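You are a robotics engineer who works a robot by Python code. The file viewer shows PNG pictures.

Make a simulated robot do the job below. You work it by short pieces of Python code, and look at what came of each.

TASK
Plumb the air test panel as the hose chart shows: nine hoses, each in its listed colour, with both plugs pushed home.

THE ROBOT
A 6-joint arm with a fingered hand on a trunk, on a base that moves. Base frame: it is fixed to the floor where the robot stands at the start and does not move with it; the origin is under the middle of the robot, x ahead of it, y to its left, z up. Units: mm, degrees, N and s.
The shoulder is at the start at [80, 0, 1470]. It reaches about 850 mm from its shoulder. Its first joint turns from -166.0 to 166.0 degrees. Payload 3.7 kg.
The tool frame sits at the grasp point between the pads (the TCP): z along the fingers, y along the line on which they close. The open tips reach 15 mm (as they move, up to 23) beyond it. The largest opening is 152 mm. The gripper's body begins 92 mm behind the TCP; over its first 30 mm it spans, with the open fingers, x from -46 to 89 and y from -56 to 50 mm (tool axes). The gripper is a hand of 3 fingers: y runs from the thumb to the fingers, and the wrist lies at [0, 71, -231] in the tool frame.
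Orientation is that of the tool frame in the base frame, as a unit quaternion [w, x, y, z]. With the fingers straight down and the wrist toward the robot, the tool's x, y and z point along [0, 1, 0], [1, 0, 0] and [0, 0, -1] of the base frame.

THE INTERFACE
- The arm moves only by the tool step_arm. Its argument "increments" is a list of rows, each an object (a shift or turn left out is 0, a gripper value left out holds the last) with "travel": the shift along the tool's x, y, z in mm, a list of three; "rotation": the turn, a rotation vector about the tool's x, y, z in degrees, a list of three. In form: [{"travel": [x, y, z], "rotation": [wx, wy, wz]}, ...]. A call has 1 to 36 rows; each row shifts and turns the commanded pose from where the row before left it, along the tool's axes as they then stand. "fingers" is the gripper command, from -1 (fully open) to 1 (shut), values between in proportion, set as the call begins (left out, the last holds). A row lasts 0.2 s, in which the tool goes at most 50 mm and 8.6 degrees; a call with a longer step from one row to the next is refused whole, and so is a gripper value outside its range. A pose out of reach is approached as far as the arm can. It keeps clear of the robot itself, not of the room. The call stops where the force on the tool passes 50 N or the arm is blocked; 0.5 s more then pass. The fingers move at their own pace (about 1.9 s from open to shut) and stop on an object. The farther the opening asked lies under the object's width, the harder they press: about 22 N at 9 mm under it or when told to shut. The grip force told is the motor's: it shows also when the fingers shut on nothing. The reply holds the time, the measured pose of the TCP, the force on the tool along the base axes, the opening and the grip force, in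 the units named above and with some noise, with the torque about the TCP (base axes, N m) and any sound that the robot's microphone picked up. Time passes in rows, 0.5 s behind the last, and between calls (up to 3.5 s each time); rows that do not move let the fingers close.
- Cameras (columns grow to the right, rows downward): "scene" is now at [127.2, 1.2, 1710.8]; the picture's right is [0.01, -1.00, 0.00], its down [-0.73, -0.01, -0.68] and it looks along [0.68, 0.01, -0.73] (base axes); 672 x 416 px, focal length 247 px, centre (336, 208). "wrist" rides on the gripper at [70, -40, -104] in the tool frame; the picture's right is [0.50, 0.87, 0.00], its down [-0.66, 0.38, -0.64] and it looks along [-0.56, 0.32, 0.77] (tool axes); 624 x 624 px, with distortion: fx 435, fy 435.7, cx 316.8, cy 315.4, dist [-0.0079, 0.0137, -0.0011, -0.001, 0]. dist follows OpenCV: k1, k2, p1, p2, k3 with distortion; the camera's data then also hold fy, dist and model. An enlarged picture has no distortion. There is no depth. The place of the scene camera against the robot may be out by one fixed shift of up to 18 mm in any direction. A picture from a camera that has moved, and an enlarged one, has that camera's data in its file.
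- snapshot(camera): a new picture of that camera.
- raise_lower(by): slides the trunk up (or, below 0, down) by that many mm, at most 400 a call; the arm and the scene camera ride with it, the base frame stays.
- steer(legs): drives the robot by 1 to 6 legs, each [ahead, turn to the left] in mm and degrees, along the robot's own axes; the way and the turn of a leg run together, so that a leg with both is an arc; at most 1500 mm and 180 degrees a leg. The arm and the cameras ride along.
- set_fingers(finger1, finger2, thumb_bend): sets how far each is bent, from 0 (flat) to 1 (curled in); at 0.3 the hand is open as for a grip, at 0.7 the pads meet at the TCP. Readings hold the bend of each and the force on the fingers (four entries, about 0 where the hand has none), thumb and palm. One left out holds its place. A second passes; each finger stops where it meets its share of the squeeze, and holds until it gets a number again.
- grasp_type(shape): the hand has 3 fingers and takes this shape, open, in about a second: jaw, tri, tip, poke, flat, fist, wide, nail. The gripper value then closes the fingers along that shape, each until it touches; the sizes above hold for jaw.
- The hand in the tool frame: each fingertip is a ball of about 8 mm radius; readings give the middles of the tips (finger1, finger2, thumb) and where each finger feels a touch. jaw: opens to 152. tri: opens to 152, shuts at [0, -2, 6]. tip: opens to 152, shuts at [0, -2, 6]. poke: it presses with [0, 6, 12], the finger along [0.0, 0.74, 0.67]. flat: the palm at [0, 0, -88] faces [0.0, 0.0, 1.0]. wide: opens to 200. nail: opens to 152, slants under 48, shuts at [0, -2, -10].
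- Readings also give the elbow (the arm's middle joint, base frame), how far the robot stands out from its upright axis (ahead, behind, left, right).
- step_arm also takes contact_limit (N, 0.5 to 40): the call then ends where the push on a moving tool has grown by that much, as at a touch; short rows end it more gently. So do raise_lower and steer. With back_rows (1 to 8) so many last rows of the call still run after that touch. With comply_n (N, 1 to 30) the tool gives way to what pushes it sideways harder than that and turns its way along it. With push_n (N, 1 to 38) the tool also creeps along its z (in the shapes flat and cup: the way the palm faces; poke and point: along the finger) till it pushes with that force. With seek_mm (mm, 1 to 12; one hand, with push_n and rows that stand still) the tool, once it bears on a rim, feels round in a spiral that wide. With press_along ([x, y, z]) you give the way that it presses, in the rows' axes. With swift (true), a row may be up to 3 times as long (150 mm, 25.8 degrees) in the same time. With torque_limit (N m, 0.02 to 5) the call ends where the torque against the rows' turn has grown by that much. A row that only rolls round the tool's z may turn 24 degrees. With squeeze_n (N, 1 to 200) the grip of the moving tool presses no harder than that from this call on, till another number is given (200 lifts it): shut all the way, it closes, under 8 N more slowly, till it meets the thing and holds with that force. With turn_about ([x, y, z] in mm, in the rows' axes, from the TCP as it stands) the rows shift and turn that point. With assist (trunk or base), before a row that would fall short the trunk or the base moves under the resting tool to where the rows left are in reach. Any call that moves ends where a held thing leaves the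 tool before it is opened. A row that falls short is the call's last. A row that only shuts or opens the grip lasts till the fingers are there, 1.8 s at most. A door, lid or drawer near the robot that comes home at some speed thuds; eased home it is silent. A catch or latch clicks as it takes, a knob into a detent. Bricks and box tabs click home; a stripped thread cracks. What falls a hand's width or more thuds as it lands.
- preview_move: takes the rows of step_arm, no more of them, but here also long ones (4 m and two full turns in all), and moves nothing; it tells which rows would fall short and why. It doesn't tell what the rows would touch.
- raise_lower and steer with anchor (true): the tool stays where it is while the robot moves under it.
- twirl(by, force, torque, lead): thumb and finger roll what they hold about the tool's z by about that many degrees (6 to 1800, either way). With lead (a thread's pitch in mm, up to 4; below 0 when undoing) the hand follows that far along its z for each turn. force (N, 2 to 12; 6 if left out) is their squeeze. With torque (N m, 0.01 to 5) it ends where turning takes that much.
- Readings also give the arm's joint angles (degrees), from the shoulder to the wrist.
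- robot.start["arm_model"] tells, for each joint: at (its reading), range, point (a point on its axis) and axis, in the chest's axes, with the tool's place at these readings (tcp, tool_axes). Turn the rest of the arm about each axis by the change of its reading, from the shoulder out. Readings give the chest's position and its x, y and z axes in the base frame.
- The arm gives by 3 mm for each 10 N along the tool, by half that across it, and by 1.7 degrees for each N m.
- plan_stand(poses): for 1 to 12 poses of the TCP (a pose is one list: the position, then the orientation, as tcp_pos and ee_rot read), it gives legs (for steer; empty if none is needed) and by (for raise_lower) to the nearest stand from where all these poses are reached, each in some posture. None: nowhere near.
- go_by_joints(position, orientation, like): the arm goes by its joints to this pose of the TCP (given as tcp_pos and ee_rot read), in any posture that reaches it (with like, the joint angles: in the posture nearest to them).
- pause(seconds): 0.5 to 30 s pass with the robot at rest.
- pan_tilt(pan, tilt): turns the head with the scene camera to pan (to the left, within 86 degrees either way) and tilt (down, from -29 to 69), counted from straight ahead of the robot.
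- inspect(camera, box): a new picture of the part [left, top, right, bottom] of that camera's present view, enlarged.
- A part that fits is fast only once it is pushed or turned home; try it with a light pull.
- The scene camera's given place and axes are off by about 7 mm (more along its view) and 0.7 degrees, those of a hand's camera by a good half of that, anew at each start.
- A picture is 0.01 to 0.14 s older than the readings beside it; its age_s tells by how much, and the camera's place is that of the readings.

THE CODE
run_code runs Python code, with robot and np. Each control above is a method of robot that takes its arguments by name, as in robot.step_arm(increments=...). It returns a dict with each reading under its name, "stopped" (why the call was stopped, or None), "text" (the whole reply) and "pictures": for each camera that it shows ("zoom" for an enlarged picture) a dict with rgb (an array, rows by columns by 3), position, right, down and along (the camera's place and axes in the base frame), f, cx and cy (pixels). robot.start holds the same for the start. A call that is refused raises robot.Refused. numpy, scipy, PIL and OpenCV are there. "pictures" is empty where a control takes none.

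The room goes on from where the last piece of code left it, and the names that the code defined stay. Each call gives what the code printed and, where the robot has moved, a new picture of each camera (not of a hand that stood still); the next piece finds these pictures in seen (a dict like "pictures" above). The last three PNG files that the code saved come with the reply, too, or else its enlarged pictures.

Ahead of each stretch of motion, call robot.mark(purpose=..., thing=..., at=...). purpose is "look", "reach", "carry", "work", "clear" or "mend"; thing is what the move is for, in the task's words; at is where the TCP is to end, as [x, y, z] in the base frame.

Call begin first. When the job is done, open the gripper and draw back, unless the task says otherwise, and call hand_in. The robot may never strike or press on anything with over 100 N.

Request:
begin()

```text
The code runs in /workdir/runs/start0.
time_s: 0.0
tcp_pos: [329.9, -0.5, 797.6]
ee_rot: [0.0, 0.707, 0.707, 0.0]
ft_force: [1.1, -0.1, 0.1]
moment: [-0.02, 0.02, -0.01]
finger_gap: 152.0
finger_force: 0.1
shape: jaw
bend: [0.3, 0.3, 0.3]
finger forces: [0.1, 0.0, 0.0, 0.1, 0.0, 0.0]
fingertips: [[72.5, 42.1, 5.6], [-73.2, 41.9, 5.8], [-0.2, -83.5, 5.8]]
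joint angles: [0.0, 7.5, 0.0, 66.0, 0.0, -113.5, 0.0]
elbow: [159.7, -0.2, 1133.7]
trunk travel left (down, up): [-831.0, 9.0]
robot x, y, heading: [2.8, 2.7, 0.0]
stands out: [451.0, 268.0, 304.0, 304.0]
chest position: [-0.6, -1.0, 1470.8]
chest axes: [[1.0, 0.0, 0.0], [0.0, 1.0, 0.0], [0.0, 0.0, 1.0]]
head pan, tilt: [0.7, 47.2]
at 0 s; pictures: scene, wrist
```

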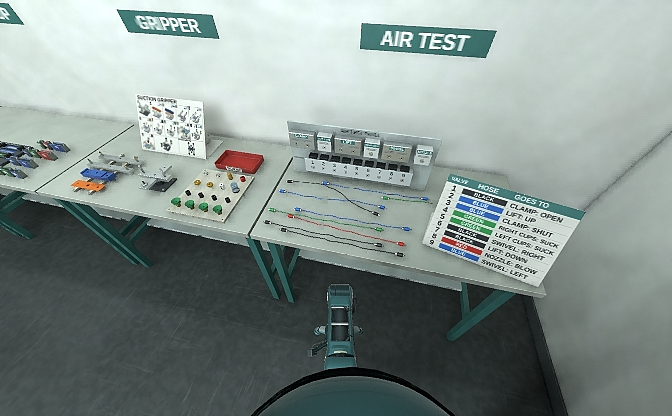

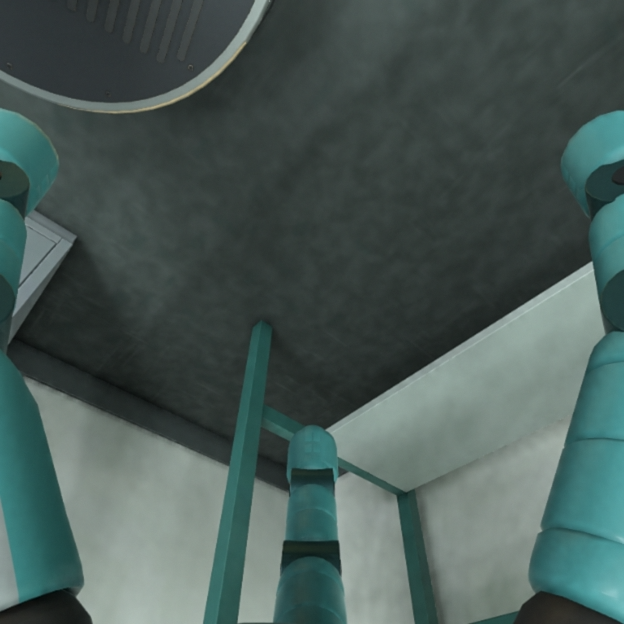

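```python
import json
print({k:v for k,v in robot.start.items() if k not in ('pictures','text')})
from PIL import Image
def sv(p,name):
    Image.fromarray(p['rgb']).save(name)
r=robot.inspect(camera='scene',box=[420,165,600,295]); sv(r['pictures']['zoom'],'chart.png')
print({k:v for k,v in r['pictures']['zoom'].items() if k!='rgb'}, r['pictures']['zoom']['rgb'].shape)
r=robot.inspect(camera='scene',box=[280,110,450,200]); sv(r['pictures']['zoom'],'panel.png')
r=robot.inspect(camera='scene',box=[250,165,440,275]); sv(r['pictures']['zoom'],'hoses.png')
print({k:v for k,v in robot.start['pictures']['scene'].items() if k!='rgb'})
print({k:v for k,v in robot.start['pictures']['wrist'].items() if k!='rgb'})
```

```text
{'stopped': None, 'time_s': 0.0, 'tcp_pos': [329.9, -0.5, 797.6], 'ee_rot': [0.0, 0.707, 0.707, 0.0], 'ft_force': [1.1, -0.1, 0.1], 'moment': [-0.02, 0.02, -0.01], 'finger_gap': 152.0, 'finger_force': 0.1, 'shape': 'jaw', 'bend': [0.3, 0.3, 0.3], 'finger forces': [0.1, 0.0, 0.0, 0.1, 0.0, 0.0], 'fingertips': [[72.5, 42.1, 5.6], [-73.2, 41.9, 5.8], [-0.2, -83.5, 5.8]], 'joint angles': [0.0, 7.5, 0.0, 66.0, 0.0, -113.5, 0.0], 'elbow': [159.7, -0.2, 1133.7], 'trunk travel left (down, up)': [-831.0, 9.0], 'robot x, y, heading': [2.8, 2.7, 0.0], 'stands out': [451.0, 268.0, 304.0, 304.0], 'chest position': [-0.6, -1.0, 1470.8], 'chest axes': [[1.0, 0.0, 0.0], [0.0, 1.0, 0.0], [0.0, 0.0, 1.0]], 'head pan, tilt': [0.7, 47.2], 'arm_model': {'at': [0.01, 7.51, 0.0, 66.04, 0.01, -113.55, 0.03], 'range': [[-164.0, 164.0], [-66.0, 124.0], [0.0, 0.0], [2.0, 147.0], [-164.0, 164.0], [-115.0, 55.0], [-172.0, 172.0]], 'point': [[80.0, 0.0, 98.3], [80.0, 0.0, 0.1], [93.4, 0.0, -101.5], [159.4, 0.0, -333.7], [229.8, 0.0, -391.1], [400.4, 0.0, -441.5], [355.4, 0.0, -495.1]], 'axis':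 [[0.0, 0.0, -1.0], [-0.0001, -1.0, 0.0], [0.0, 0.0, 0.0], [-0.0001, -1.0, 0.0], [0.9591, -0.0001, -0.2832], [-0.0001, -1.0, -0.0001], [-0.6428, 0.0002, -0.7661]], 'slides': [False, False, False, False, False, False, False], 'tcp': [329.7, 0.0, -672.0], 'tool_axes': [[0.0005, 1.0, -0.0002], [1.0, -0.0005, 0.0], [0.0, -0.0002, -1.0]]}}
{'position': array([1.2720e+02, 1.2000e+00, 1.7108e+03]), 'right': array([ 0.0121, -0.9999,  0.    ]), 'down': array([-0.734 , -0.0089, -0.6791]), 'along': array([ 0.679 ,  0.0082, -0.7341]), 'f': 791.5, 'cx': -220.8, 'cy': 137.6, 'age_s': 0.024} (416, 672, 3)
{'position': array([1.2720e+02, 1.2000e+00, 1.7108e+03]), 'right': array([ 0.0121, -0.9999,  0.    ]), 'down': array([-0.734 , -0.0089, -0.6791]), 'along': array([ 0.679 ,  0.0082, -0.7341]), 'f': 247.3, 'cx': 336.0, 'cy': 208.0, 'age_s': 0.024}
{'position': array([289.7,  70.2, 903.4]), 'right': array([8.666e-01, 4.990e-01, 4.000e-04]), 'down': array([ 0.3813, -0.6627,  0.6446]), 'along': array([ 0.322 , -0.5584, -0.7645]), 'f': 435.0, 'cx': 316.8, 'cy': 315.4, 'fy': 435.7, 'dist': array([-0.0079,  0.0137, -0.0011, -0.001 ,  0.    ]), 'model': 'radial', 'age_s': 0.026}
at 0 s; pictures: chart.png, panel.png, hoses.png
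```

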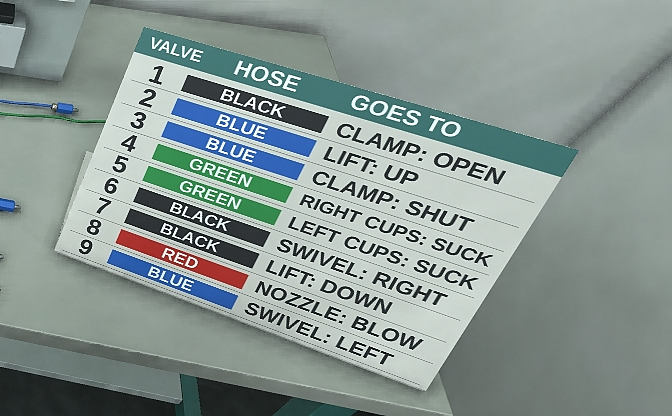

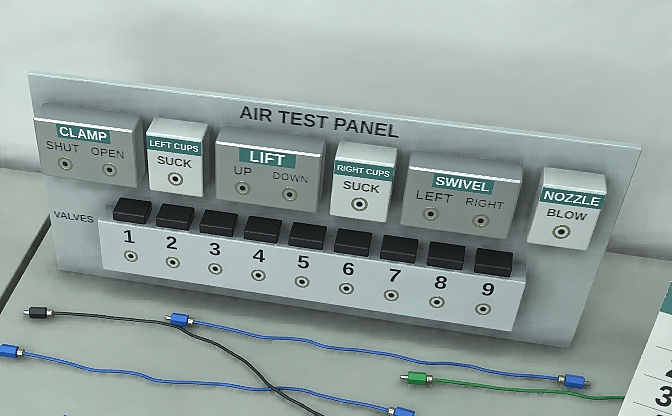

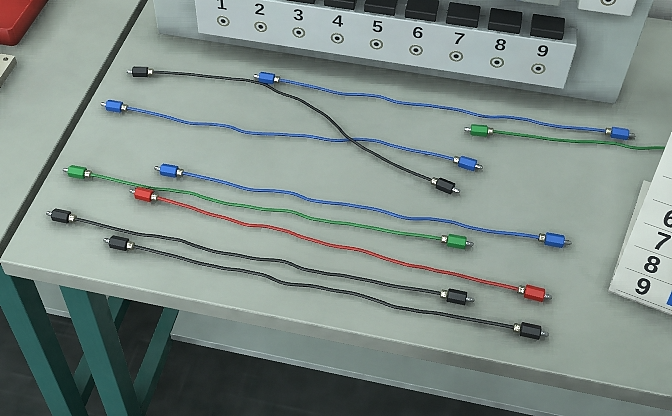

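```python
S0={}
def zoom(box,name=None,cam='scene'):
    r=robot.inspect(camera=cam,box=box); p=r['pictures']['zoom']
    if name: sv(p,name)
    return p
S0['a']=zoom([255,170,335,220],'a.png')
S0['b']=zoom([370,175,470,240],'b.png')
S0['c']=zoom([290,125,370,175],'c.png')
```

```text
at 0 s; pictures: a.png, b.png, c.png
```

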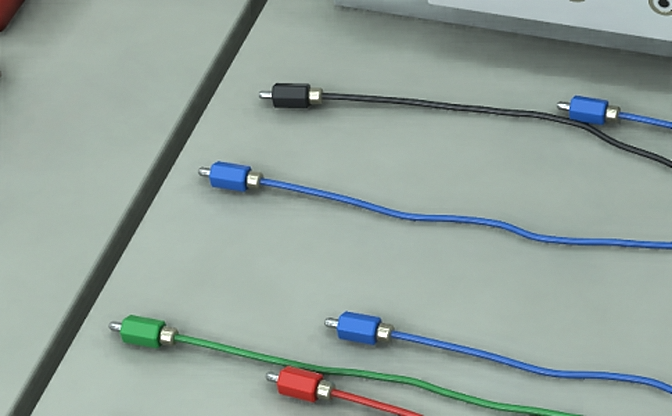

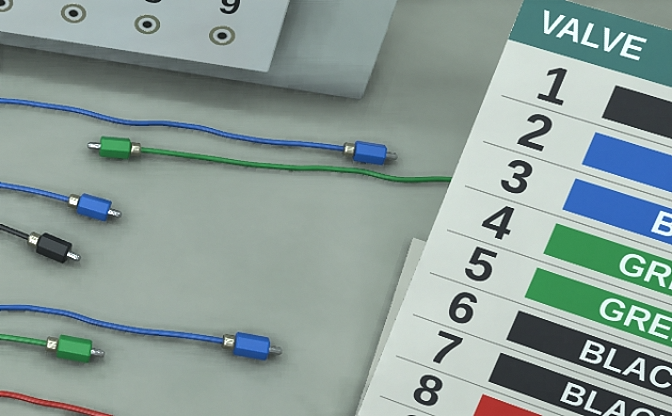

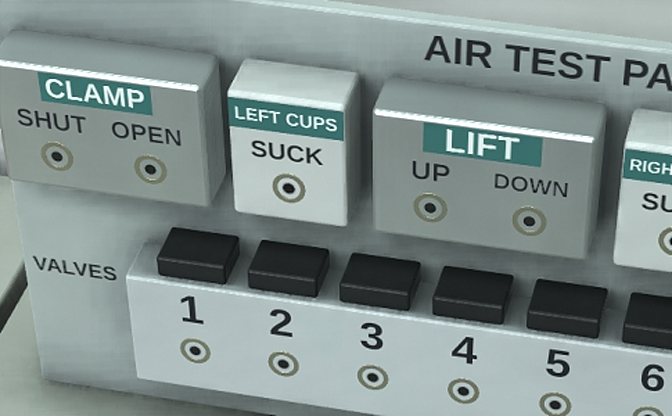

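```python
S0['d']=zoom([225,215,365,315],'d.png')
S0['e']=zoom([420,250,580,355],'e.png')
S0['full']=robot.snapshot(camera='scene')['pictures']['scene']
Image.fromarray(S0['full']['rgb']).resize((1344,832),Image.LANCZOS).save('full.png')
def ray(p,u,v):
    if 'dist' in p and p.get('dist') is not None:
        import cv2
        K=np.array([[p['f'],0,p['cx']],[0,p.get('fy',p['f']),p['cy']],[0,0,1]])
        x,y=cv2.undistortPoints(np.array([[[u,v]]],float),K,np.array(p['dist']))[0,0]
    else:
        x=(u-p['cx'])/p['f']; y=(v-p['cy'])/p.get('fy',p['f'])
    d=np.array(p['right'])*x+np.array(p['down'])*y+np.array(p['along'])
    return np.array(p['position'],float), d/np.linalg.norm(d)
def onz(p,u,v,z):
    o,d=ray(p,u,v); return o+d*(z-o[2])/d[2]
np.set_printoptions(precision=1,suppress=True)
for k in 'de': print({a:b for a,b in S0[k].items() if a!='rgb'})
```

```text
{'position': array([ 127.2,    1.2, 1710.8]), 'right': array([ 0., -1.,  0.]), 'down': array([-0.7, -0. , -0.7]), 'along': array([ 0.7,  0. , -0.7]), 'f': 1029.0, 'cx': 506.6, 'cy': -29.1, 'age_s': 0.024}
{'position': array([ 127.2,    1.2, 1710.8]), 'right': array([ 0., -1.,  0.]), 'down': array([-0.7, -0. , -0.7]), 'along': array([ 0.7,  0. , -0.7]), 'f': 980.0, 'cx': -313.8, 'cy': -166.4, 'age_s': 0.024}
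at 0 s; pictures: d.png, e.png, full.png
```

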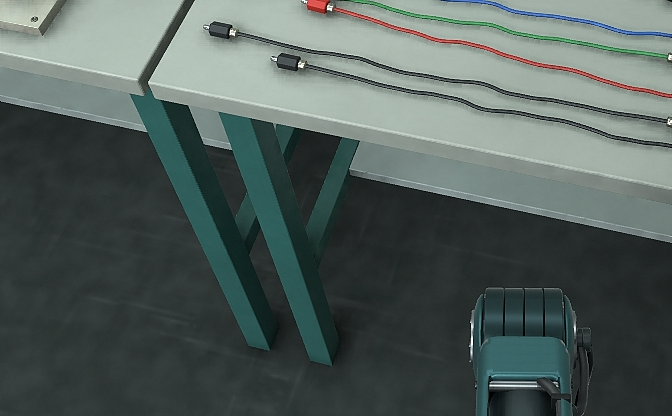

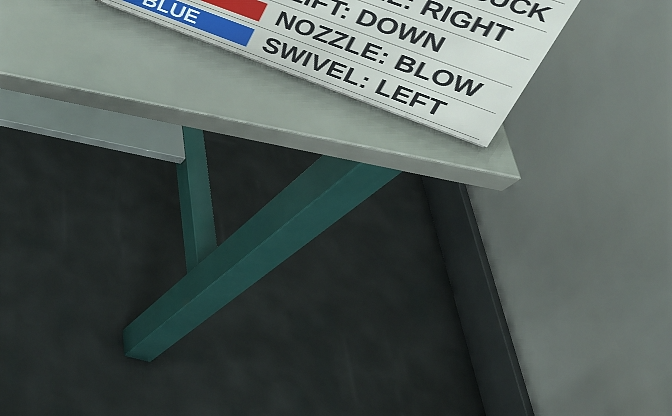

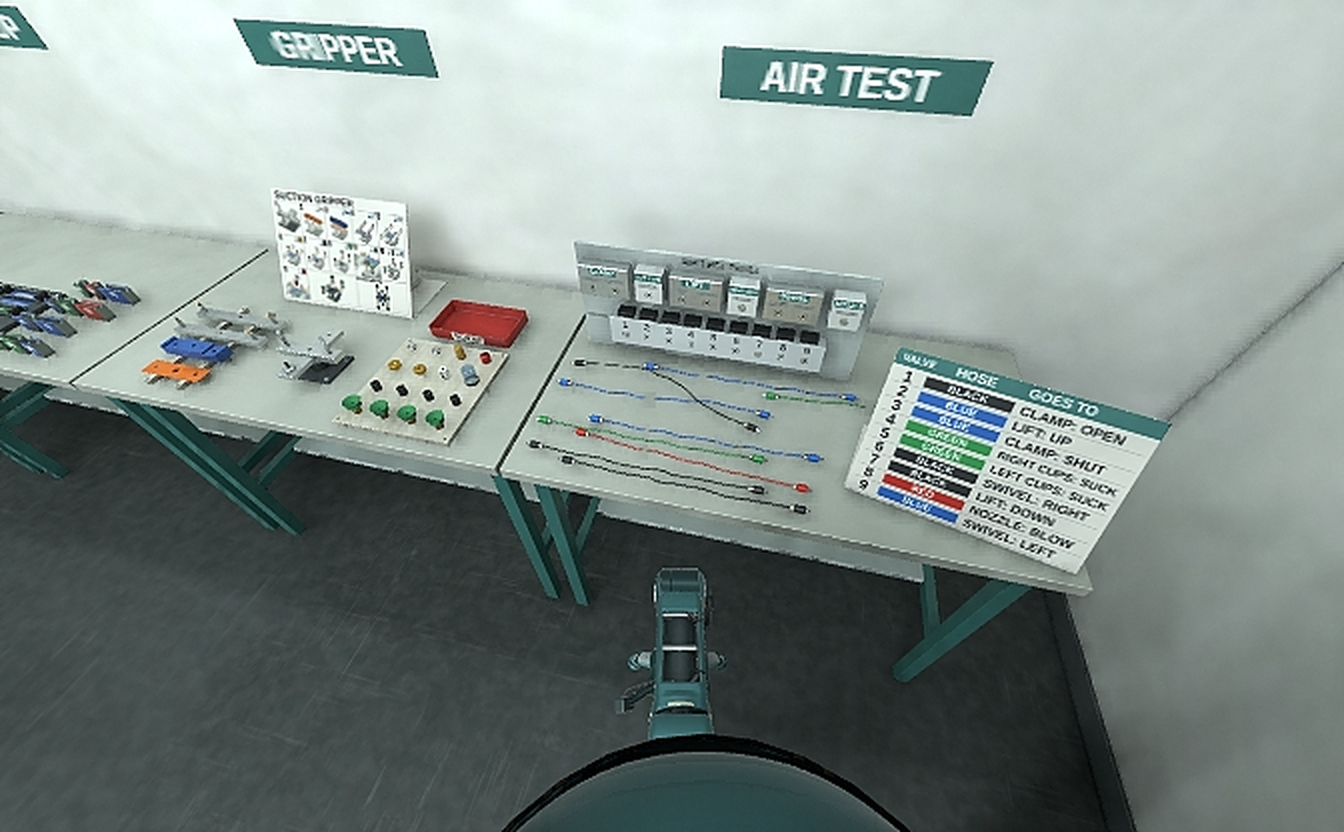

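```python
d,e=S0['d'],S0['e']
L1=onz(d,310,361,0);L2=onz(d,332,366,0);R1=onz(e,125,356,0);R2=onz(e,148,361,0)
print(L1,L2,R1,R2)
dirv=(R2-L1);print(np.degrees(np.arctan2(dirv[1],dirv[0])))
for z in (750,800,850,900,950):
    A=onz(d,150,84,z);B=onz(e,521,178,z)
    ex=(R2-L1)/np.linalg.norm(R2-L1); n=np.array([-ex[1],ex[0],0])
    print(z,A,B,np.linalg.norm(A-B),'left overhang',(L1-A)@ex,'right',(B-R2)@ex,'front',(L1-A)@n,(R2-B)@n)
f=S0['full']
for z in (800,850,900):
  print(z)
  for nm,(u,v) in dict(panelL=(294,170),panelR=(425,190),chartL=(423,244),chartR=(538,287),back=(507,175),blk=(267,222),blkR=(400,254)).items():
    print(nm,onz(f,u,v,z))
```

```text
[814.6 339.1   0. ] [806.7 301.2   0. ] [ 584.8 -692.2    0. ] [ 577.9 -726.6    0. ]
-102.522569878617
750 [833.  421.4 750. ] [ 553.3 -835.1  750. ] 1287.2916690831687 left overhang 84.33608176316294 right 111.24934627079692 front -0.12262708270114404 0.5589661632558595
800 [796.3 399.6 800. ] [ 531.1 -791.6  800. ] 1220.3010534980747 left overhang 55.02239530498788 right 73.57242653420323 front 30.993504002377584 31.639627158515935
850 [759.6 377.7 850. ] [ 508.9 -748.   850. ] 1153.3104379129804 left overhang 25.708708846812755 right 35.89550679760963 front 62.10963508745642 62.72028815377594
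900 [722.8 355.8 900. ] [ 486.7 -704.5  900. ] 1086.3198223278864 left overhang -3.6049776113622936 right -1.7814129389839568 front 93.22576617253515 93.800949149036
950 [686.1 334.  950. ] [ 464.6 -661.   950. ] 1019.3292067427923 left overhang -32.918664069537364 right -39.458332675577665 front 124.34189725761398 124.88161014429602
800
panelL [1269.4  260.6  800. ]
panelR [1107.3 -465.7  800. ]
chartL [ 757.5 -375.9  800. ]
chartR [ 562.4 -775.9  800. ]
back [1238.8 -964.1  800. ]
blk [874.7 339.2 800. ]
blkR [ 704.7 -265.8  800. ]
850
panelL [1206.7  246.4  850. ]
panelR [1053.5 -440.1  850. ]
chartL [ 722.9 -355.2  850. ]
chartR [ 538.5 -733.2  850. ]
back [1177.7 -911.1  850. ]
blk [833.7 320.6 850. ]
blkR [ 673.  -251.1  850. ]
900
panelL [1144.   232.2  900. ]
panelR [ 999.7 -414.5  900. ]
chartL [ 688.3 -334.5  900. ]
chartR [ 514.6 -690.5  900. ]
back [1116.7 -858.1  900. ]
blk [792.7 302.1 900. ]
blkR [ 641.3 -236.5  900. ]
at 0 s; pictures: none, as the robot has not moved
```

```python
p=zoom([230,400,400,624],'f2.png',cam='wrist')
S0['g']=zoom([380,135,450,200],'g.png')
S0['h']=zoom([290,275,390,385],'h.png')
for k in 'abcg': print(k,S0[k]['f'],S0[k]['rgb'].shape)
```

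```text
a 2057.9 (416, 672, 3)
b 1583.0 (416, 672, 3)
c 2057.9 (416, 672, 3)
g 1583.0 (416, 672, 3)
at 0 s; pictures: f2.png, g.png, h.png
```

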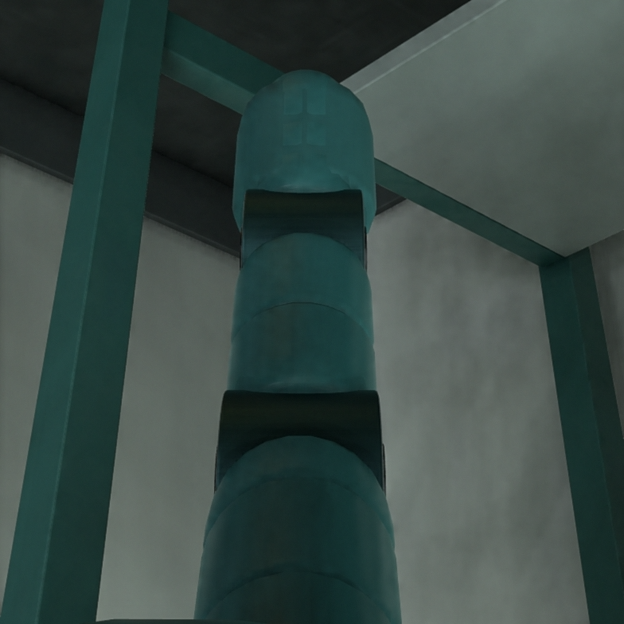

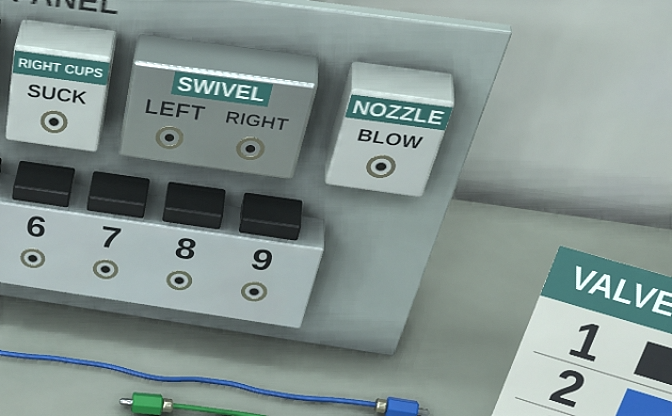

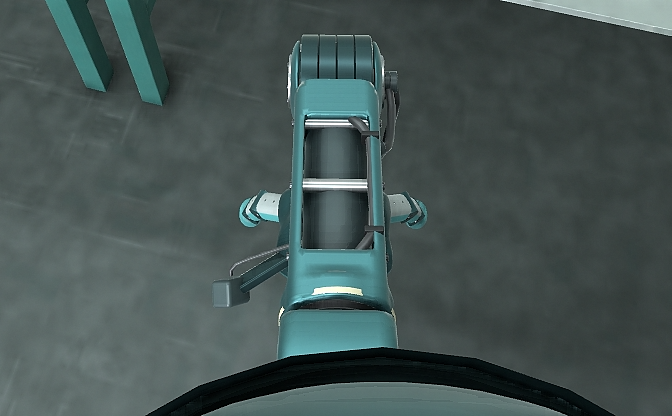

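```python
import cv2
def proj(p,X):
    X=np.asarray(X,float); d=X-np.array(p['position'])
    x=d@np.array(p['right']);y=d@np.array(p['down']);z=d@np.array(p['along'])
    x=x/z;y=y/z
    if p.get('dist') is not None:
        k1,k2,p1,p2,k3=p['dist']; r2=x*x+y*y; s=1+k1*r2+k2*r2*r2
        x,y=x*s+2*p1*x*y+p2*(r2+2*x*x), y*s+p1*(r2+2*y*y)+2*p2*x*y
    return np.array([p['cx']+p['f']*x,p['cy']+p.get('fy',p['f'])*y]).T
S0['p1']=zoom([285,118,375,188],'p1.png')
S0['p2']=zoom([355,128,445,198],'p2.png')
S0['hs']=zoom([250,165,440,275])
H=S0['hs']
ex=np.array([-0.2168,-0.9762,0]); ew=np.array([0.9762,-0.2168,0])
zt=840
O=onz(S0['d'],150,84,zt)
def T(X): return np.array([(X-O)@ex,(X-O)@ew,X[2]-zt])
print(O, O@ew, O@ex)
pl=dict(A=((141,72),(445,185)),B=((267,78),(621,133)),C=((114,106),(468,163)),D=((479,131),(660,148)),E=((77,173),(456,242)),F=((169,171),(554,240)),G=((143,194),(534,293)),H=((61,216),(457,297)),I=((119,243),(530,331)))
for k,(a,b) in pl.items():
    A=T(onz(H,*a,zt+8));B=T(onz(H,*b,zt+8));print(k,A,B,np.linalg.norm(A-B))
print('plate bottom',T(onz(S0['g'],392,353,zt)),T(onz(S0['c'],45,378,zt)))
print('chart',T(onz(S0['full'],423,244,zt)),T(onz(S0['full'],538,287,zt)), T(onz(S0['b'],414,239,zt)))
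```

```text
[766.9 382.1 840. ] 665.8334011095684 -539.2560312561048
A [ 47.7 364.5   8. ] [516.5 243.5   8. ] 484.11531747882526
B [234.1 394.5   8. ] [743.1 396.    8. ] 509.0233924651464
C [ 36. 286.   8.] [541.8 290.1   8. ] 505.8566838362992
D [550.4 354.7   8. ] [794.8 378.3   8. ] 245.5295272646121
E [ 36.3 152.7   8. ] [541.4 152.2   8. ] 505.04669143998774
F [154.5 184.2   8. ] [659.8 183.3   8. ] 505.3171914088304
G [134.9 137.8   8. ] [639.9  97.2   8. ] 506.626993847151
H [46.1 78.9  8. ] [551.8  70.7   8. ] 505.7651054322443
I [134.1  55.    8. ] [638.3  43.2   8. ] 504.35747127663996
plate bottom [736.8 466.9   0. ] [ 38.5 468.    0. ]
chart [731.8 124.5  -0. ] [1145.5   25.3    0. ] [774.7 318.8   0. ]
at 0 s; pictures: p1.png, p2.png
```

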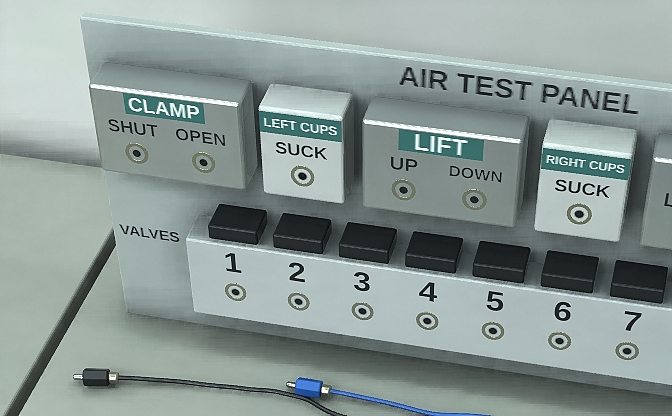

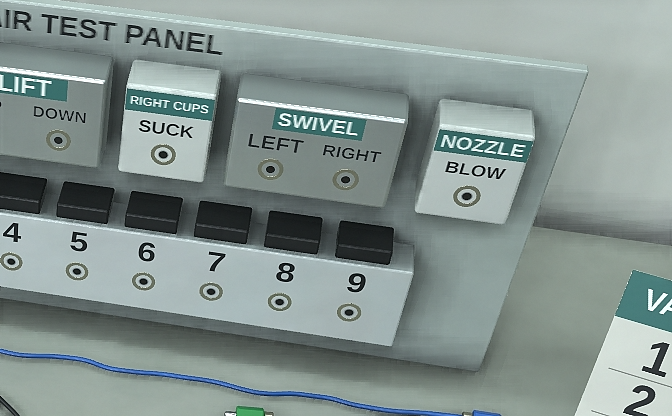

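```python
def onplane(p,u,v,P0,n):
    o,d=ray(p,u,v); return o+d*((P0-o)@n)/(d@n)
sock0={'V1':('p1',235,292),'V2':('p1',298,301),'V3':('p1',362,311),'V4':('p1',427,321),'V5':('p1',492,331),'V6':('p2',143,281),'V7':('p2',211,292),'V8':('p2',280,302),'V9':('p2',349,312),
'SHUT':('p1',136,153),'OPEN':('p1',203,162),'LCUP':('p1',302,176),'UP':('p1',404,190),'DOWN':('p1',474,200),'RCUP':('p2',163,155),'SWL':('p2',270,169),'SWR':('p2',345,179),'BLOW':('p2',467,196)}
for k,(s,u,v) in sock0.items(): print(k,T(onplane(S0[s],u,v,O+ew*432,ew)))
print('top',T(onplane(S0['p1'],81,17,O+ew*467,ew)),T(onplane(S0['p2'],586,69,O+ew*467,ew)))
for w in (420,430,440): print(w,'valve blk front/back right top',T(onplane(S0['p2'],413,274,O+ew*w,ew)),T(onplane(S0['p2'],414,245,O+ew*467,ew)),'bottom',T(onplane(S0['p2'],393,346,O+ew*w,ew)))
for w in (420,430,440): print(w,'nozzle',T(onplane(S0['p2'],534,139,O+ew*w,ew)),T(onplane(S0['p2'],534,110,O+ew*467,ew)),'bottom',T(onplane(S0['p2'],505,223,O+ew*w,ew)))
from scipy.spatial.transform import Rotation as Rot
from scipy.optimize import least_squares
AM=robot.start['arm_model']
JI=[0,1,3,4,5,6]
q0=np.array(AM['at']); AX=np.array(AM['axis']); PT=np.array(AM['point'])
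lo=np.array(AM['range'])[JI,0]; hi=np.array(AM['range'])[JI,1]
R0=np.array(AM['tool_axes']).T; P0=np.array(AM['tcp'])
def rodr(a,t):
    K=np.array([[0,-a[2],a[1]],[a[2],0,-a[0]],[-a[1],a[0],0]]); return np.eye(3)+np.sin(t)*K+(1-np.cos(t))*K@K
def fk(q6,pts=False):
    R=np.eye(3);t=np.zeros(3);J=[]
    for q,i in zip(q6,JI):
        a=AX[i]/np.linalg.norm(AX[i]); Ri=rodr(a,np.radians(q-q0[i]))
        J.append((R@PT[i]+t,R@a))
        t=t+R@(PT[i]-Ri@PT[i]); R=R@Ri
    if pts: return R@P0+t,R@R0,J
    return R@P0+t,R@R0
def ik(P,R,qs,it=60):
    q=np.array(qs,float)
    for _ in range(it):
        p,r,J=fk(q,True)
        e=np.r_[P-p,200*Rot.from_matrix(R@r.T).as_rotvec()]
        if np.linalg.norm(e)<0.05: break
        Jm=np.array([np.r_[np.cross(a,p-o),200*a] for o,a in J]).T
        dq=np.degrees(Jm.T@np.linalg.solve(Jm@Jm.T+25*np.eye(6),e))
        m=np.abs(dq).max()
        if m>20: dq*=20/m
        q=np.clip(q+dq,lo,hi)
    return q,np.linalg.norm(e)
print(fk(q0[JI]))
```

```text
V1 [159.1 432.   71.7]
V2 [216.1 432.   72. ]
V3 [273.2 432.   71.5]
V4 [330.5 432.   71.1]
V5 [386.9 432.   70.7]
V6 [444.3 432.   71.1]
V7 [501.8 432.   70.2]
V8 [559.2 432.   70.4]
V9 [615.7 432.   70.7]
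SHUT [ 83.8 432.  200.3]
OPEN [141.2 432.  200.3]
LCUP [224.3 432.  199.7]
UP [308.2 432.  199.4]
DOWN [364.7 432.  198.9]
RCUP [448.  432.  198.5]
SWL [530.9 432.  198.9]
SWR [587.9 432.  199. ]
BLOW [678.9 432.  198.5]
top [ 37.4 467.  295.4] [738.1 467.  294.6]
420 valve blk front/back right top [654.9 420.  127.9] [656.3 467.  120.8] bottom [655.8 420.   51.8]
430 valve blk front/back right top [656.4 430.  120.2] [656.3 467.  120.8] bottom [657.3 430.   43.3]
440 valve blk front/back right top [657.9 440.  112.5] [656.3 467.  120.8] bottom [658.8 440.   34.8]
420 nozzle [709.7 420.  262.1] [712.6 467.  256.6] bottom [709.4 420.  187.4]
430 nozzle [711.7 430.  255.8] [712.6 467.  256.6] bottom [711.5 430.  180.3]
440 nozzle [713.8 440.  249.5] [712.6 467.  256.6] bottom [713.6 440.  173.2]
(array([ 329.7,    0. , -672. ]), array([[ 0.,  1.,  0.],
       [ 1., -0., -0.],
       [-0.,  0., -1.]]))
at 0 s; pictures: none, as the robot has not moved
```

```python
EFR={'f2':np.array([-0.866,0.5,0]),'f1':np.array([0.866,0.5,0]),'th':np.array([0,-1.,0])}
def Rgrasp(az,a,front='f2',pitch=0,roll=0):
    az=np.radians(az);a=np.radians(a)
    f=np.array([np.cos(az),np.sin(az),0]);n=np.array([0,0,1.])
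    z=f*np.sin(a)-n*np.cos(a); e=f*np.cos(a)+n*np.sin(a)
    W=np.array([e,np.cross(z,e),z]).T
    et=EFR[front]/np.linalg.norm(EFR[front]); zt_=np.array([0,0,1.])
    Tt=np.array([et,np.cross(zt_,et),zt_]).T
    return W@Tt.T
def ik_an(P,R):
    # several seeds; returns solutions with the wrist bent the usual way
    W=P+R@np.array([0,71,-231.]); a=-np.degrees(np.arctan2(W[1],W[0]-80))
    out=[]
    for j4,j6 in((0,0),(0,120),(0,-120),(60,60),(-60,-60)):
        q,e=ik(P,R,[a,10,60,j4,-70,j6],40)
        if e<0.5: out.append(q)
    return out
def marg(q): return min((q-lo).min(),(hi-q).min())
def best(P,R):
    s=ik_an(P,R)
    if not s: return None
    return max(s,key=marg)
import time
t0=time.time()
tg={'Aleft':(48,364,8,90),'Hleft':(46,79,8,90),'Ileft':(134,55,8,90),'Dleft':(550,355,8,90),'Bright':(743,396,8,-90),'Cright':(541,290,8,-90),'Iright':(638,43,8,-90),'Hright':(551,70,8,-90),'V1':(159,415,72,0),'V9':(615,415,72,0),'SHUT':(84,415,200,0),'BLOW':(679,415,200,0),'UP':(308,415,200,0)}
for D,u0,zs in ((300,350,1470),(300,350,1400),(250,350,1470),(220,330,1470)):
  print(D,u0,zs)
  for k,(u,w,h,az) in tg.items():
    P=np.array([D+w,u0-u,zt+h-zs]); s=''
    for fr in ('f2','f1'):
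        q=best(P,Rgrasp(az,40,fr)); s+='  %s %s'%(fr,None if q is None else np.round(q))
    print('  ',k,s)
print(time.time()-t0)
```

```text
300 350 1470
   Aleft   f2 None  f1 None
   Hleft   f2 [-38.   2.  77. -12. -43. -94.]  f1 [-27.  24.  45.  28. -94. -20.]
   Ileft   f2 [ -24.   -9.   89.   -0.  -42. -114.]  f1 [ -16.   12.   65.   24. -106.  -26.]
   Dleft   f2 None  f1 None
   Bright   f2 None  f1 None
   Cright   f2 None  f1 None
   Iright   f2 [ 27.  15.  60. -29. -99.  17.]  f1 [ 40.  -4.  84.  14. -44.  91.]
   Hright   f2 [  13.   14.   62.  -22. -106.   29.]  f1 [ 19.  -7.  87.  -4. -43. 121.]
   V1   f2 None  f1 None
   V9   f2 None  f1 None
   SHUT   f2 None  f1 [-22.  53.  32.  29. -60.  60.]
   BLOW   f2 None  f1 None
   UP   f2 [-11.  43.  53. -37. -87. -37.]  f1 [  2.  41.  58.  35. -84.  46.]
300 350 1400
   Aleft   f2 None  f1 None
   Hleft   f2 [-38.   0.  95. -10. -59. -98.]  f1 [ -27.   19.   70.   30. -112.  -10.]
   Ileft   f2 [ -24.  -11.  106.   -0.  -58. -114.]  f1 None
   Dleft   f2 None  f1 None
   Bright   f2 None  f1 None
   Cright   f2 None  f1 [  9.  30.  51. -13. -45. 135.]
   Iright   f2 [  27.   11.   81.  -31. -114.    8.]  f1 [ 40.  -6. 102.  11. -60.  96.]
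   Hright   f2 None  f1 [ 19.  -9. 105.  -3. -58. 119.]
   V1   f2 None  f1 [-14.  50.  26.  35. -56.  47.]
   V9   f2 None  f1 None
   SHUT   f2 None  f1 [-22.  52.  51.  26. -75.  69.]
   BLOW   f2 [ 28.  62.  29. -25. -63. -69.]  f1 None
   UP   f2 [-11.  45.  65. -37. -98. -46.]  f1 [  2.  43.  69.  35. -95.  54.]
250 350 1470
   Aleft   f2 None  f1 None
   Hleft   f2 [-44.  -4.  84. -17. -46. -85.]  f1 [-31.  14.  62.  30. -98. -13.]
   Ileft   f2 [ -30.  -16.   95.   -6.  -42. -105.]  f1 [ -18.    3.   77.   25. -107.  -22.]
   Dleft   f2 None  f1 None
   Bright   f2 None  f1 None
   Cright   f2 None  f1 [ 10.  24.  45. -15. -33. 138.]
   Iright   f2 [  31.    6.   72.  -31. -100.   11.]  f1 [ 48. -10.  90.  20. -47.  81.]
   Hright   f2 [  15.    5.   74.  -24. -108.   26.]  f1 [ 24. -15.  94.   0. -42. 114.]
   V1   f2 None  f1 [-16.  40.  30.  37. -51.  44.]
   V9   f2 None  f1 None
   SHUT   f2 None  f1 [-24.  39.  61.  25. -72.  70.]
   BLOW   f2 [ 30.  47.  46. -24. -63. -73.]  f1 None
   UP   f2 [-13.  33.  73. -37. -96. -42.]  f1 [  2.  31.  77.  35. -91.  51.]
220 330 1470
   Aleft   f2 None  f1 None
   Hleft   f2 [-46. -10.  90. -19. -46. -83.]  f1 [ -30.    7.   71.   30. -101.  -12.]
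   Ileft   f2 [ -29.  -22.   99.   -5.  -40. -106.]  f1 [ -16.   -3.   83.   24. -109.  -24.]
   Dleft   f2 None  f1 None
   Bright   f2 None  f1 None
   Cright   f2 None  f1 [ 14.  18.  55. -10. -37. 130.]
   Iright   f2 [ 37.   4.  75. -33. -98.   6.]  f1 [ 57. -11.  90.  26. -50.  69.]
   Hright   f2 [  20.    0.   79.  -26. -107.   21.]  f1 [ 34. -18.  96.   9. -42.  99.]
   V1   f2 None  f1 [-14.  29.  52.  34. -60.  50.]
   V9   f2 [ 27.  45.  21. -36. -41. -52.]  f1 None
   SHUT   f2 [ -35.   46.   48.  -37. -100.  -17.]  f1 [-23.  32.  74.  25. -78.  72.]
   BLOW   f2 [ 34.  43.  54. -21. -66. -78.]  f1 None
   UP   f2 [-11.  27.  84. -37. -99. -46.]  f1 [  5.  26.  86.  35. -96.  51.]
14.35811710357666
at 0 s; pictures: none, as the robot has not moved
```

```python
SH=np.array([80,0,0.1]); EL=PT[3]; WR=PT[5]
L1=np.linalg.norm(EL-SH);L2=np.linalg.norm(WR-EL)
a10=np.degrees(np.arctan2(EL[0]-80,-(EL[2]-SH[2]))); a20=np.degrees(np.arctan2(WR[0]-EL[0],-(WR[2]-EL[2])))
WT=R0.T@(WR-P0); FLt=R0.T@(AX[6]/np.linalg.norm(AX[6]))
print(L1,L2,a10,a20,WT,FLt)
def ika(P,R,flip=False):
    W=P+R@WT-SH; rho=np.hypot(W[0],W[1]); d=np.linalg.norm(W)
    if d>L1+L2-0.01 or d<abs(L1-L2): return None
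    j1=-np.degrees(np.arctan2(W[1],W[0]))
    g=np.degrees(np.arctan2(rho,-W[2]))
    al=np.degrees(np.arccos((L1*L1+d*d-L2*L2)/(2*L1*d))); be=np.degrees(np.arccos((L2*L2+d*d-L1*L1)/(2*L2*d)))
    a1=g-al;a2=g+be
    j2=q0[1]+a1-a10; j3=q0[3]+(a2-a1)-(a20-a10)
    R3=rodr(np.array([0,0,-1.]),np.radians(j1))@rodr(np.array([0,-1.,0]),np.radians(a2-a20))
    M=R3.T@R@R0.T
    a4=AX[4]/np.linalg.norm(AX[4]); a5=np.array([0,-1.,0]); a6=AX[6]/np.linalg.norm(AX[6])
    v=M@a6; b=np.cross(a5,a4)
    j5=-np.degrees(np.arccos(np.clip(v@a4,-1,1)))
    if flip: j5=-j5
    v0=rodr(a5,np.radians(j5-q0[5]))@a6
    pv=v-a4*(v@a4); p0=v0-a4*(v0@a4)
    j4=np.degrees(np.arctan2(np.cross(p0,pv)@a4,p0@pv))
    N=(rodr(a4,np.radians(j4))@rodr(a5,np.radians(j5-q0[5]))).T@M
    j6=np.degrees(np.arctan2(np.cross(a5,N@a5)@a6,a5@(N@a5)))
    return np.array([j1,j2,j3,j4,j5,j6])
q=ika(np.array([450,100,-500.]),Rgrasp(20,40,'f2'));print(q,fk(q)[0],np.abs(fk(q)[1]-Rgrasp(20,40,'f2')).max())
def ok(q,m=3): return q is not None and marg(q)>m and q[2]>12
for D,u0 in ((300,350),(250,350),(200,350),(250,250),(250,450)):
  print(D,u0)
  for k,(u,w,h,az) in tg.items():
    s=''
    for fr in ('f2','f1','th'):
        z=[zs for zs in range(1100,1480,10) if ok(ika(np.array([D+w,u0-u,zt+h-zs]),Rgrasp(az,40,fr)))]
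        s+='  %s %-14s'%(fr,(z[0],z[-1]) if z else None)
    print('  %-7s'%k,s)
W0=robot.start['pictures']['wrist']
for z in (150,250,350): print(z,[onz(W0,u,v,z) for u,v in ((0,78),(100,113),(160,107),(220,70),(270,0))])
```

```text
343.1133923355368 264.0110603743714 13.38012085066272 65.90089339610321 [  -0.    70.7 -230.5] [ 0.  -0.6  0.8]
[-26.3  -5.6 112.4 -35.5 -93.1 -47.9] [ 450.  100. -500.] 0.0006232927325943716
300 350
  Aleft     f2 (1100, 1290)    f1 None            th (1100, 1110)  
  Hleft     f2 (1160, 1470)    f1 (1400, 1470)    th (1100, 1470)  
  Ileft     f2 (1180, 1470)    f1 (1450, 1470)    th (1100, 1470)  
  Dleft     f2 None            f1 None            th None          
  Bright    f2 None            f1 None            th None          
  Cright    f2 None            f1 (1100, 1450)    th (1100, 1300)  
  Iright    f2 (1420, 1470)    f1 (1180, 1470)    th (1100, 1470)  
  Hright    f2 (1450, 1470)    f1 (1180, 1470)    th (1100, 1470)  
  V1        f2 (1150, 1310)    f1 (1100, 1400)    th (1100, 1420)  
  V9        f2 (1100, 1360)    f1 None            th (1100, 1370)  
  SHUT      f2 None            f1 (1100, 1470)    th (1100, 1470)  
  BLOW      f2 (1100, 1420)    f1 None            th (1100, 1440)  
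  UP        f2 (1290, 1470)    f1 (1260, 1470)    th (1420, 1470)  
250 350
  Aleft     f2 (1100, 1380)    f1 None            th (1100, 1250)  
  Hleft     f2 (1180, 1470)    f1 (1410, 1470)    th (1100, 1470)  
  Ileft     f2 (1240, 1470)    f1 (1450, 1470)    th (1120, 1470)  
  Dleft     f2 (1100, 1160)    f1 None            th None          
  Bright    f2 None            f1 (1100, 1240)    th None          
  Cright    f2 (1340, 1350)    f1 (1100, 1470)    th (1100, 1370)  
  Iright    f2 (1420, 1470)    f1 (1190, 1470)    th (1110, 1470)  
  Hright    f2 (1460, 1470)    f1 (1230, 1470)    th (1100, 1470)  
  V1        f2 (1240, 1410)    f1 (1120, 1470)    th (1100, 1470)  
  V9        f2 (1100, 1440)    f1 (1210, 1320)    th (1100, 1430)  
  SHUT      f2 (1340, 1450)    f1 (1170, 1470)    th (1100, 1470)  
  BLOW      f2 (1100, 1470)    f1 (1210, 1270)    th (1100, 1470)  
  UP        f2 (1360, 1470)    f1 (1330, 1470)    th (1430, 1470)  
200 350
  Aleft     f2 (1100, 1440)    f1 (1240, 1240)    th (1100, 1330)  
  Hleft     f2 (1190, 1470)    f1 (1410, 1470)    th (1130, 1470)  
  Ileft     f2 (1270, 1470)    f1 (1450, 1470)    th (1180, 1470)  
  Dleft     f2 (1100, 1350)    f1 None            th None          
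  Bright    f2 None            f1 (1100, 1340)    th (1100, 1230)  
  Cright    f2 (1390, 1420)    f1 (1130, 1470)    th (1100, 1420)  
  Iright    f2 (1400, 1470)    f1 (1230, 1470)    th (1170, 1470)  
  Hright    f2 (1460, 1470)    f1 (1270, 1470)    th (1170, 1470)  
  V1        f2 (1300, 1470)    f1 (1170, 1470)    th (1100, 1470)  
  V9        f2 (1120, 1470)    f1 (1290, 1410)    th (1100, 1470)  
  SHUT      f2 (1420, 1470)    f1 (1250, 1470)    th (1100, 1470)  
  BLOW      f2 (1180, 1470)    f1 (1380, 1450)    th (1100, 1470)  
  UP        f2 (1400, 1470)    f1 (1370, 1470)    th (1430, 1470)  
250 250
  Aleft     f2 (1100, 1410)    f1 None            th (1100, 1260)  
  Hleft     f2 (1220, 1470)    f1 (1460, 1470)    th (1100, 1470)  
  Ileft     f2 (1260, 1470)    f1 None            th (1100, 1470)  
  Dleft     f2 None            f1 None            th None          
  Bright    f2 None            f1 None            th None          
  Cright    f2 (1290, 1300)    f1 (1100, 1470)    th (1100, 1360)  
  Iright    f2 (1360, 1470)    f1 (1170, 1470)    th (1100, 1470)  
  Hright    f2 (1410, 1470)    f1 (1180, 1470)    th (1100, 1470)  
  V1        f2 (1240, 1470)    f1 (1180, 1470)    th (1170, 1470)  
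  V9        f2 (1100, 1350)    f1 None            th (1100, 1340)  
  SHUT      f2 (1380, 1470)    f1 (1260, 1470)    th (1180, 1470)  
  BLOW      f2 (1110, 1370)    f1 None            th (1100, 1360)  
  UP        f2 (1320, 1470)    f1 (1360, 1470)    th (1380, 1470)  
250 450
  Aleft     f2 (1100, 1300)    f1 None            th (1100, 1180)  
  Hleft     f2 (1160, 1470)    f1 (1350, 1470)    th (1100, 1470)  
  Ileft     f2 (1180, 1470)    f1 (1400, 1470)    th (1100, 1470)  
  Dleft     f2 (1100, 1310)    f1 None            th None          
  Bright    f2 None            f1 (1100, 1330)    th (1100, 1170)  
  Cright    f2 (1350, 1350)    f1 (1110, 1470)    th (1100, 1350)  
  Iright    f2 (1460, 1470)    f1 (1260, 1470)    th (1140, 1470)  
  Hright    f2 None            f1 (1250, 1470)    th (1100, 1470)  
  V1        f2 (1190, 1280)    f1 (1100, 1420)    th (1100, 1410)  
  V9        f2 (1140, 1470)    f1 (1250, 1430)    th (1100, 1470)  
  SHUT      f2 None            f1 (1100, 1470)    th (1100, 1460)  
  BLOW      f2 (1210, 1470)    f1 (1360, 1470)    th (1100, 1470)  
  UP        f2 (1380, 1470)    f1 (1280, 1470)    th (1210, 1470)  
150 [array([ -56.3, -309.3,  150. ]), array([  87.3, -283.6,  150. ]), array([ 168.9, -225.9,  150. ]), array([ 233. , -127.9,  150. ]), array([261.5, -11.3, 150. ])]
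250 [array([ -10.4, -258.9,  250. ]), array([ 114.2, -236.7,  250. ]), array([ 184.9, -186.6,  250. ]), array([ 240.5, -101.6,  250. ]), array([265.3,  -0.5, 250. ])]
350 [array([  35.6, -208.5,  350. ]), array([ 141. , -189.7,  350. ]), array([ 201. , -147.3,  350. ]), array([248. , -75.3, 350. ]), array([269. ,  10.3, 350. ])]
at 0 s; pictures: none, as the robot has not moved
```

```python
rows=[{'travel':[0,-20,0],'rotation':[0,0,0]} for _ in range(18)]
r=robot.preview_move(increments=rows); print(r['text'])
print([k for k in r])
for u in (30,70): print('shelf',T(onplane(S0['d'],350,172,O+ex*u,ex)),'cross',T(onplane(S0['d'],318,262,O+ex*u,ex)))
print(T(L1_) if 'L1_' in globals() else '', T(onz(S0['d'],310,361,0)),T(onz(S0['d'],332,366,0)),T(onz(S0['d'],338,345,0)))
for D,u0 in ((210,350),(180,350),(150,350),(180,400),(180,300)):
  print(D,u0)
  for k,(u,w,h,az) in tg.items():
    s=''
    for fr in ('f2','f1'):
        z=[zs for zs in range(1250,1480,10) if ok(ika(np.array([D+w,u0-u,zt+h-zs]),Rgrasp(az,40,fr)))]
        s+='  %s %-14s'%(fr,(z[0],z[-1]) if z else None)
    print('  %-7s'%k,s)
```

```text
would fall short: row 10, 11, 12, 13, 14, 15, 16, 17, 18 (row 10: the arm would meet the robot's body; short by 17.0 mm and 0.0 degrees; no clear posture reaches the last pose from here; it does with the base -200.0 mm ahead and 0.0 to the left; with assist the robot looks for a place from which the rows are in reach)
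fingertips at the last pose, as now bent (base frame): [[12.0, 73.0, 792.0], [12.0, -73.0, 792.0], [-114.0, 0.0, 792.0]]
['stopped', 'text', 'would fall short', 'fingertips at the last pose, as now bent (base frame)', 'pictures']
shelf [  30.   322.3 -668.6] cross [  30.   158.3 -684.5]
shelf [  70.   250.3 -540.5] cross [  70.  100. -555.]
 [  31.6   55.9 -840. ] [  70.4   56.3 -840. ] [  68.1   92.5 -840. ]
210 350
  Aleft     f2 (1250, 1430)    f1 None          
  Hleft     f2 (1250, 1470)    f1 (1410, 1470)  
  Ileft     f2 (1270, 1470)    f1 (1450, 1470)  
  Dleft     f2 (1340, 1340)    f1 None          
  Bright    f2 None            f1 (1250, 1320)  
  Cright    f2 (1380, 1410)    f1 (1250, 1470)  
  Iright    f2 (1410, 1470)    f1 (1250, 1470)  
  Hright    f2 (1460, 1470)    f1 (1260, 1470)  
  V1        f2 (1290, 1460)    f1 (1250, 1470)  
  V9        f2 (1250, 1470)    f1 (1280, 1390)  
  SHUT      f2 (1400, 1470)    f1 (1250, 1470)  
  BLOW      f2 (1250, 1470)    f1 (1360, 1430)  
  UP        f2 (1400, 1470)    f1 (1370, 1470)  
180 350
  Aleft     f2 (1250, 1460)    f1 (1280, 1290)  
  Hleft     f2 (1250, 1470)    f1 (1400, 1470)  
  Ileft     f2 (1280, 1470)    f1 (1440, 1470)  
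  Dleft     f2 (1370, 1370)    f1 None          
  Bright    f2 None            f1 (1250, 1370)  
  Cright    f2 (1410, 1440)    f1 (1250, 1470)  
  Iright    f2 (1400, 1470)    f1 (1250, 1470)  
  Hright    f2 (1450, 1470)    f1 (1280, 1470)  
  V1        f2 (1320, 1470)    f1 (1250, 1470)  
  V9        f2 (1250, 1470)    f1 (1310, 1430)  
  SHUT      f2 (1440, 1470)    f1 (1270, 1470)  
  BLOW      f2 (1250, 1470)    f1 (1410, 1470)  
  UP        f2 (1420, 1470)    f1 (1390, 1470)  
150 350
  Aleft     f2 (1250, 1470)    f1 (1320, 1340)  
  Hleft     f2 (1250, 1470)    f1 (1390, 1470)  
  Ileft     f2 (1290, 1470)    f1 (1430, 1470)  
  Dleft     f2 (1390, 1410)    f1 None          
  Bright    f2 None            f1 (1250, 1400)  
  Cright    f2 (1420, 1470)    f1 (1250, 1470)  
  Iright    f2 (1380, 1470)    f1 (1250, 1470)  
  Hright    f2 (1440, 1470)    f1 (1290, 1470)  
  V1        f2 (1350, 1470)    f1 (1250, 1470)  
  V9        f2 (1250, 1470)    f1 (1340, 1470)  
  SHUT      f2 (1470, 1470)    f1 (1290, 1470)  
  BLOW      f2 (1250, 1470)    f1 (1440, 1470)  
  UP        f2 (1440, 1470)    f1 (1400, 1470)  
180 400
  Aleft     f2 (1250, 1430)    f1 None          
  Hleft     f2 (1250, 1470)    f1 (1370, 1470)  
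  Ileft     f2 (1250, 1470)    f1 (1410, 1470)  
  Dleft     f2 (1250, 1420)    f1 None          
  Bright    f2 None            f1 (1250, 1400)  
  Cright    f2 (1420, 1450)    f1 (1250, 1470)  
  Iright    f2 (1420, 1470)    f1 (1270, 1470)  
  Hright    f2 (1470, 1470)    f1 (1290, 1470)  
  V1        f2 (1320, 1460)    f1 (1250, 1470)  
  V9        f2 (1250, 1470)    f1 (1320, 1470)  
  SHUT      f2 (1420, 1470)    f1 (1250, 1470)  
  BLOW      f2 (1260, 1470)    f1 (1440, 1470)  
  UP        f2 (1440, 1470)    f1 (1370, 1470)  
180 300
  Aleft     f2 (1250, 1470)    f1 (1310, 1320)  
  Hleft     f2 (1250, 1470)    f1 (1430, 1470)  
  Ileft     f2 (1300, 1470)    f1 (1470, 1470)  
  Dleft     f2 (1310, 1320)    f1 None          
  Bright    f2 None            f1 (1250, 1320)  
  Cright    f2 (1390, 1430)    f1 (1250, 1470)  
  Iright    f2 (1370, 1470)    f1 (1250, 1470)  
  Hright    f2 (1430, 1470)    f1 (1250, 1470)  
  V1        f2 (1320, 1470)    f1 (1250, 1470)  
  V9        f2 (1250, 1470)    f1 (1290, 1370)  
  SHUT      f2 (1450, 1470)    f1 (1300, 1470)  
  BLOW      f2 (1250, 1470)    f1 (1340, 1370)  
  UP        f2 (1400, 1470)    f1 (1410, 1470)
at 0 s; pictures: scene, wrist
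```

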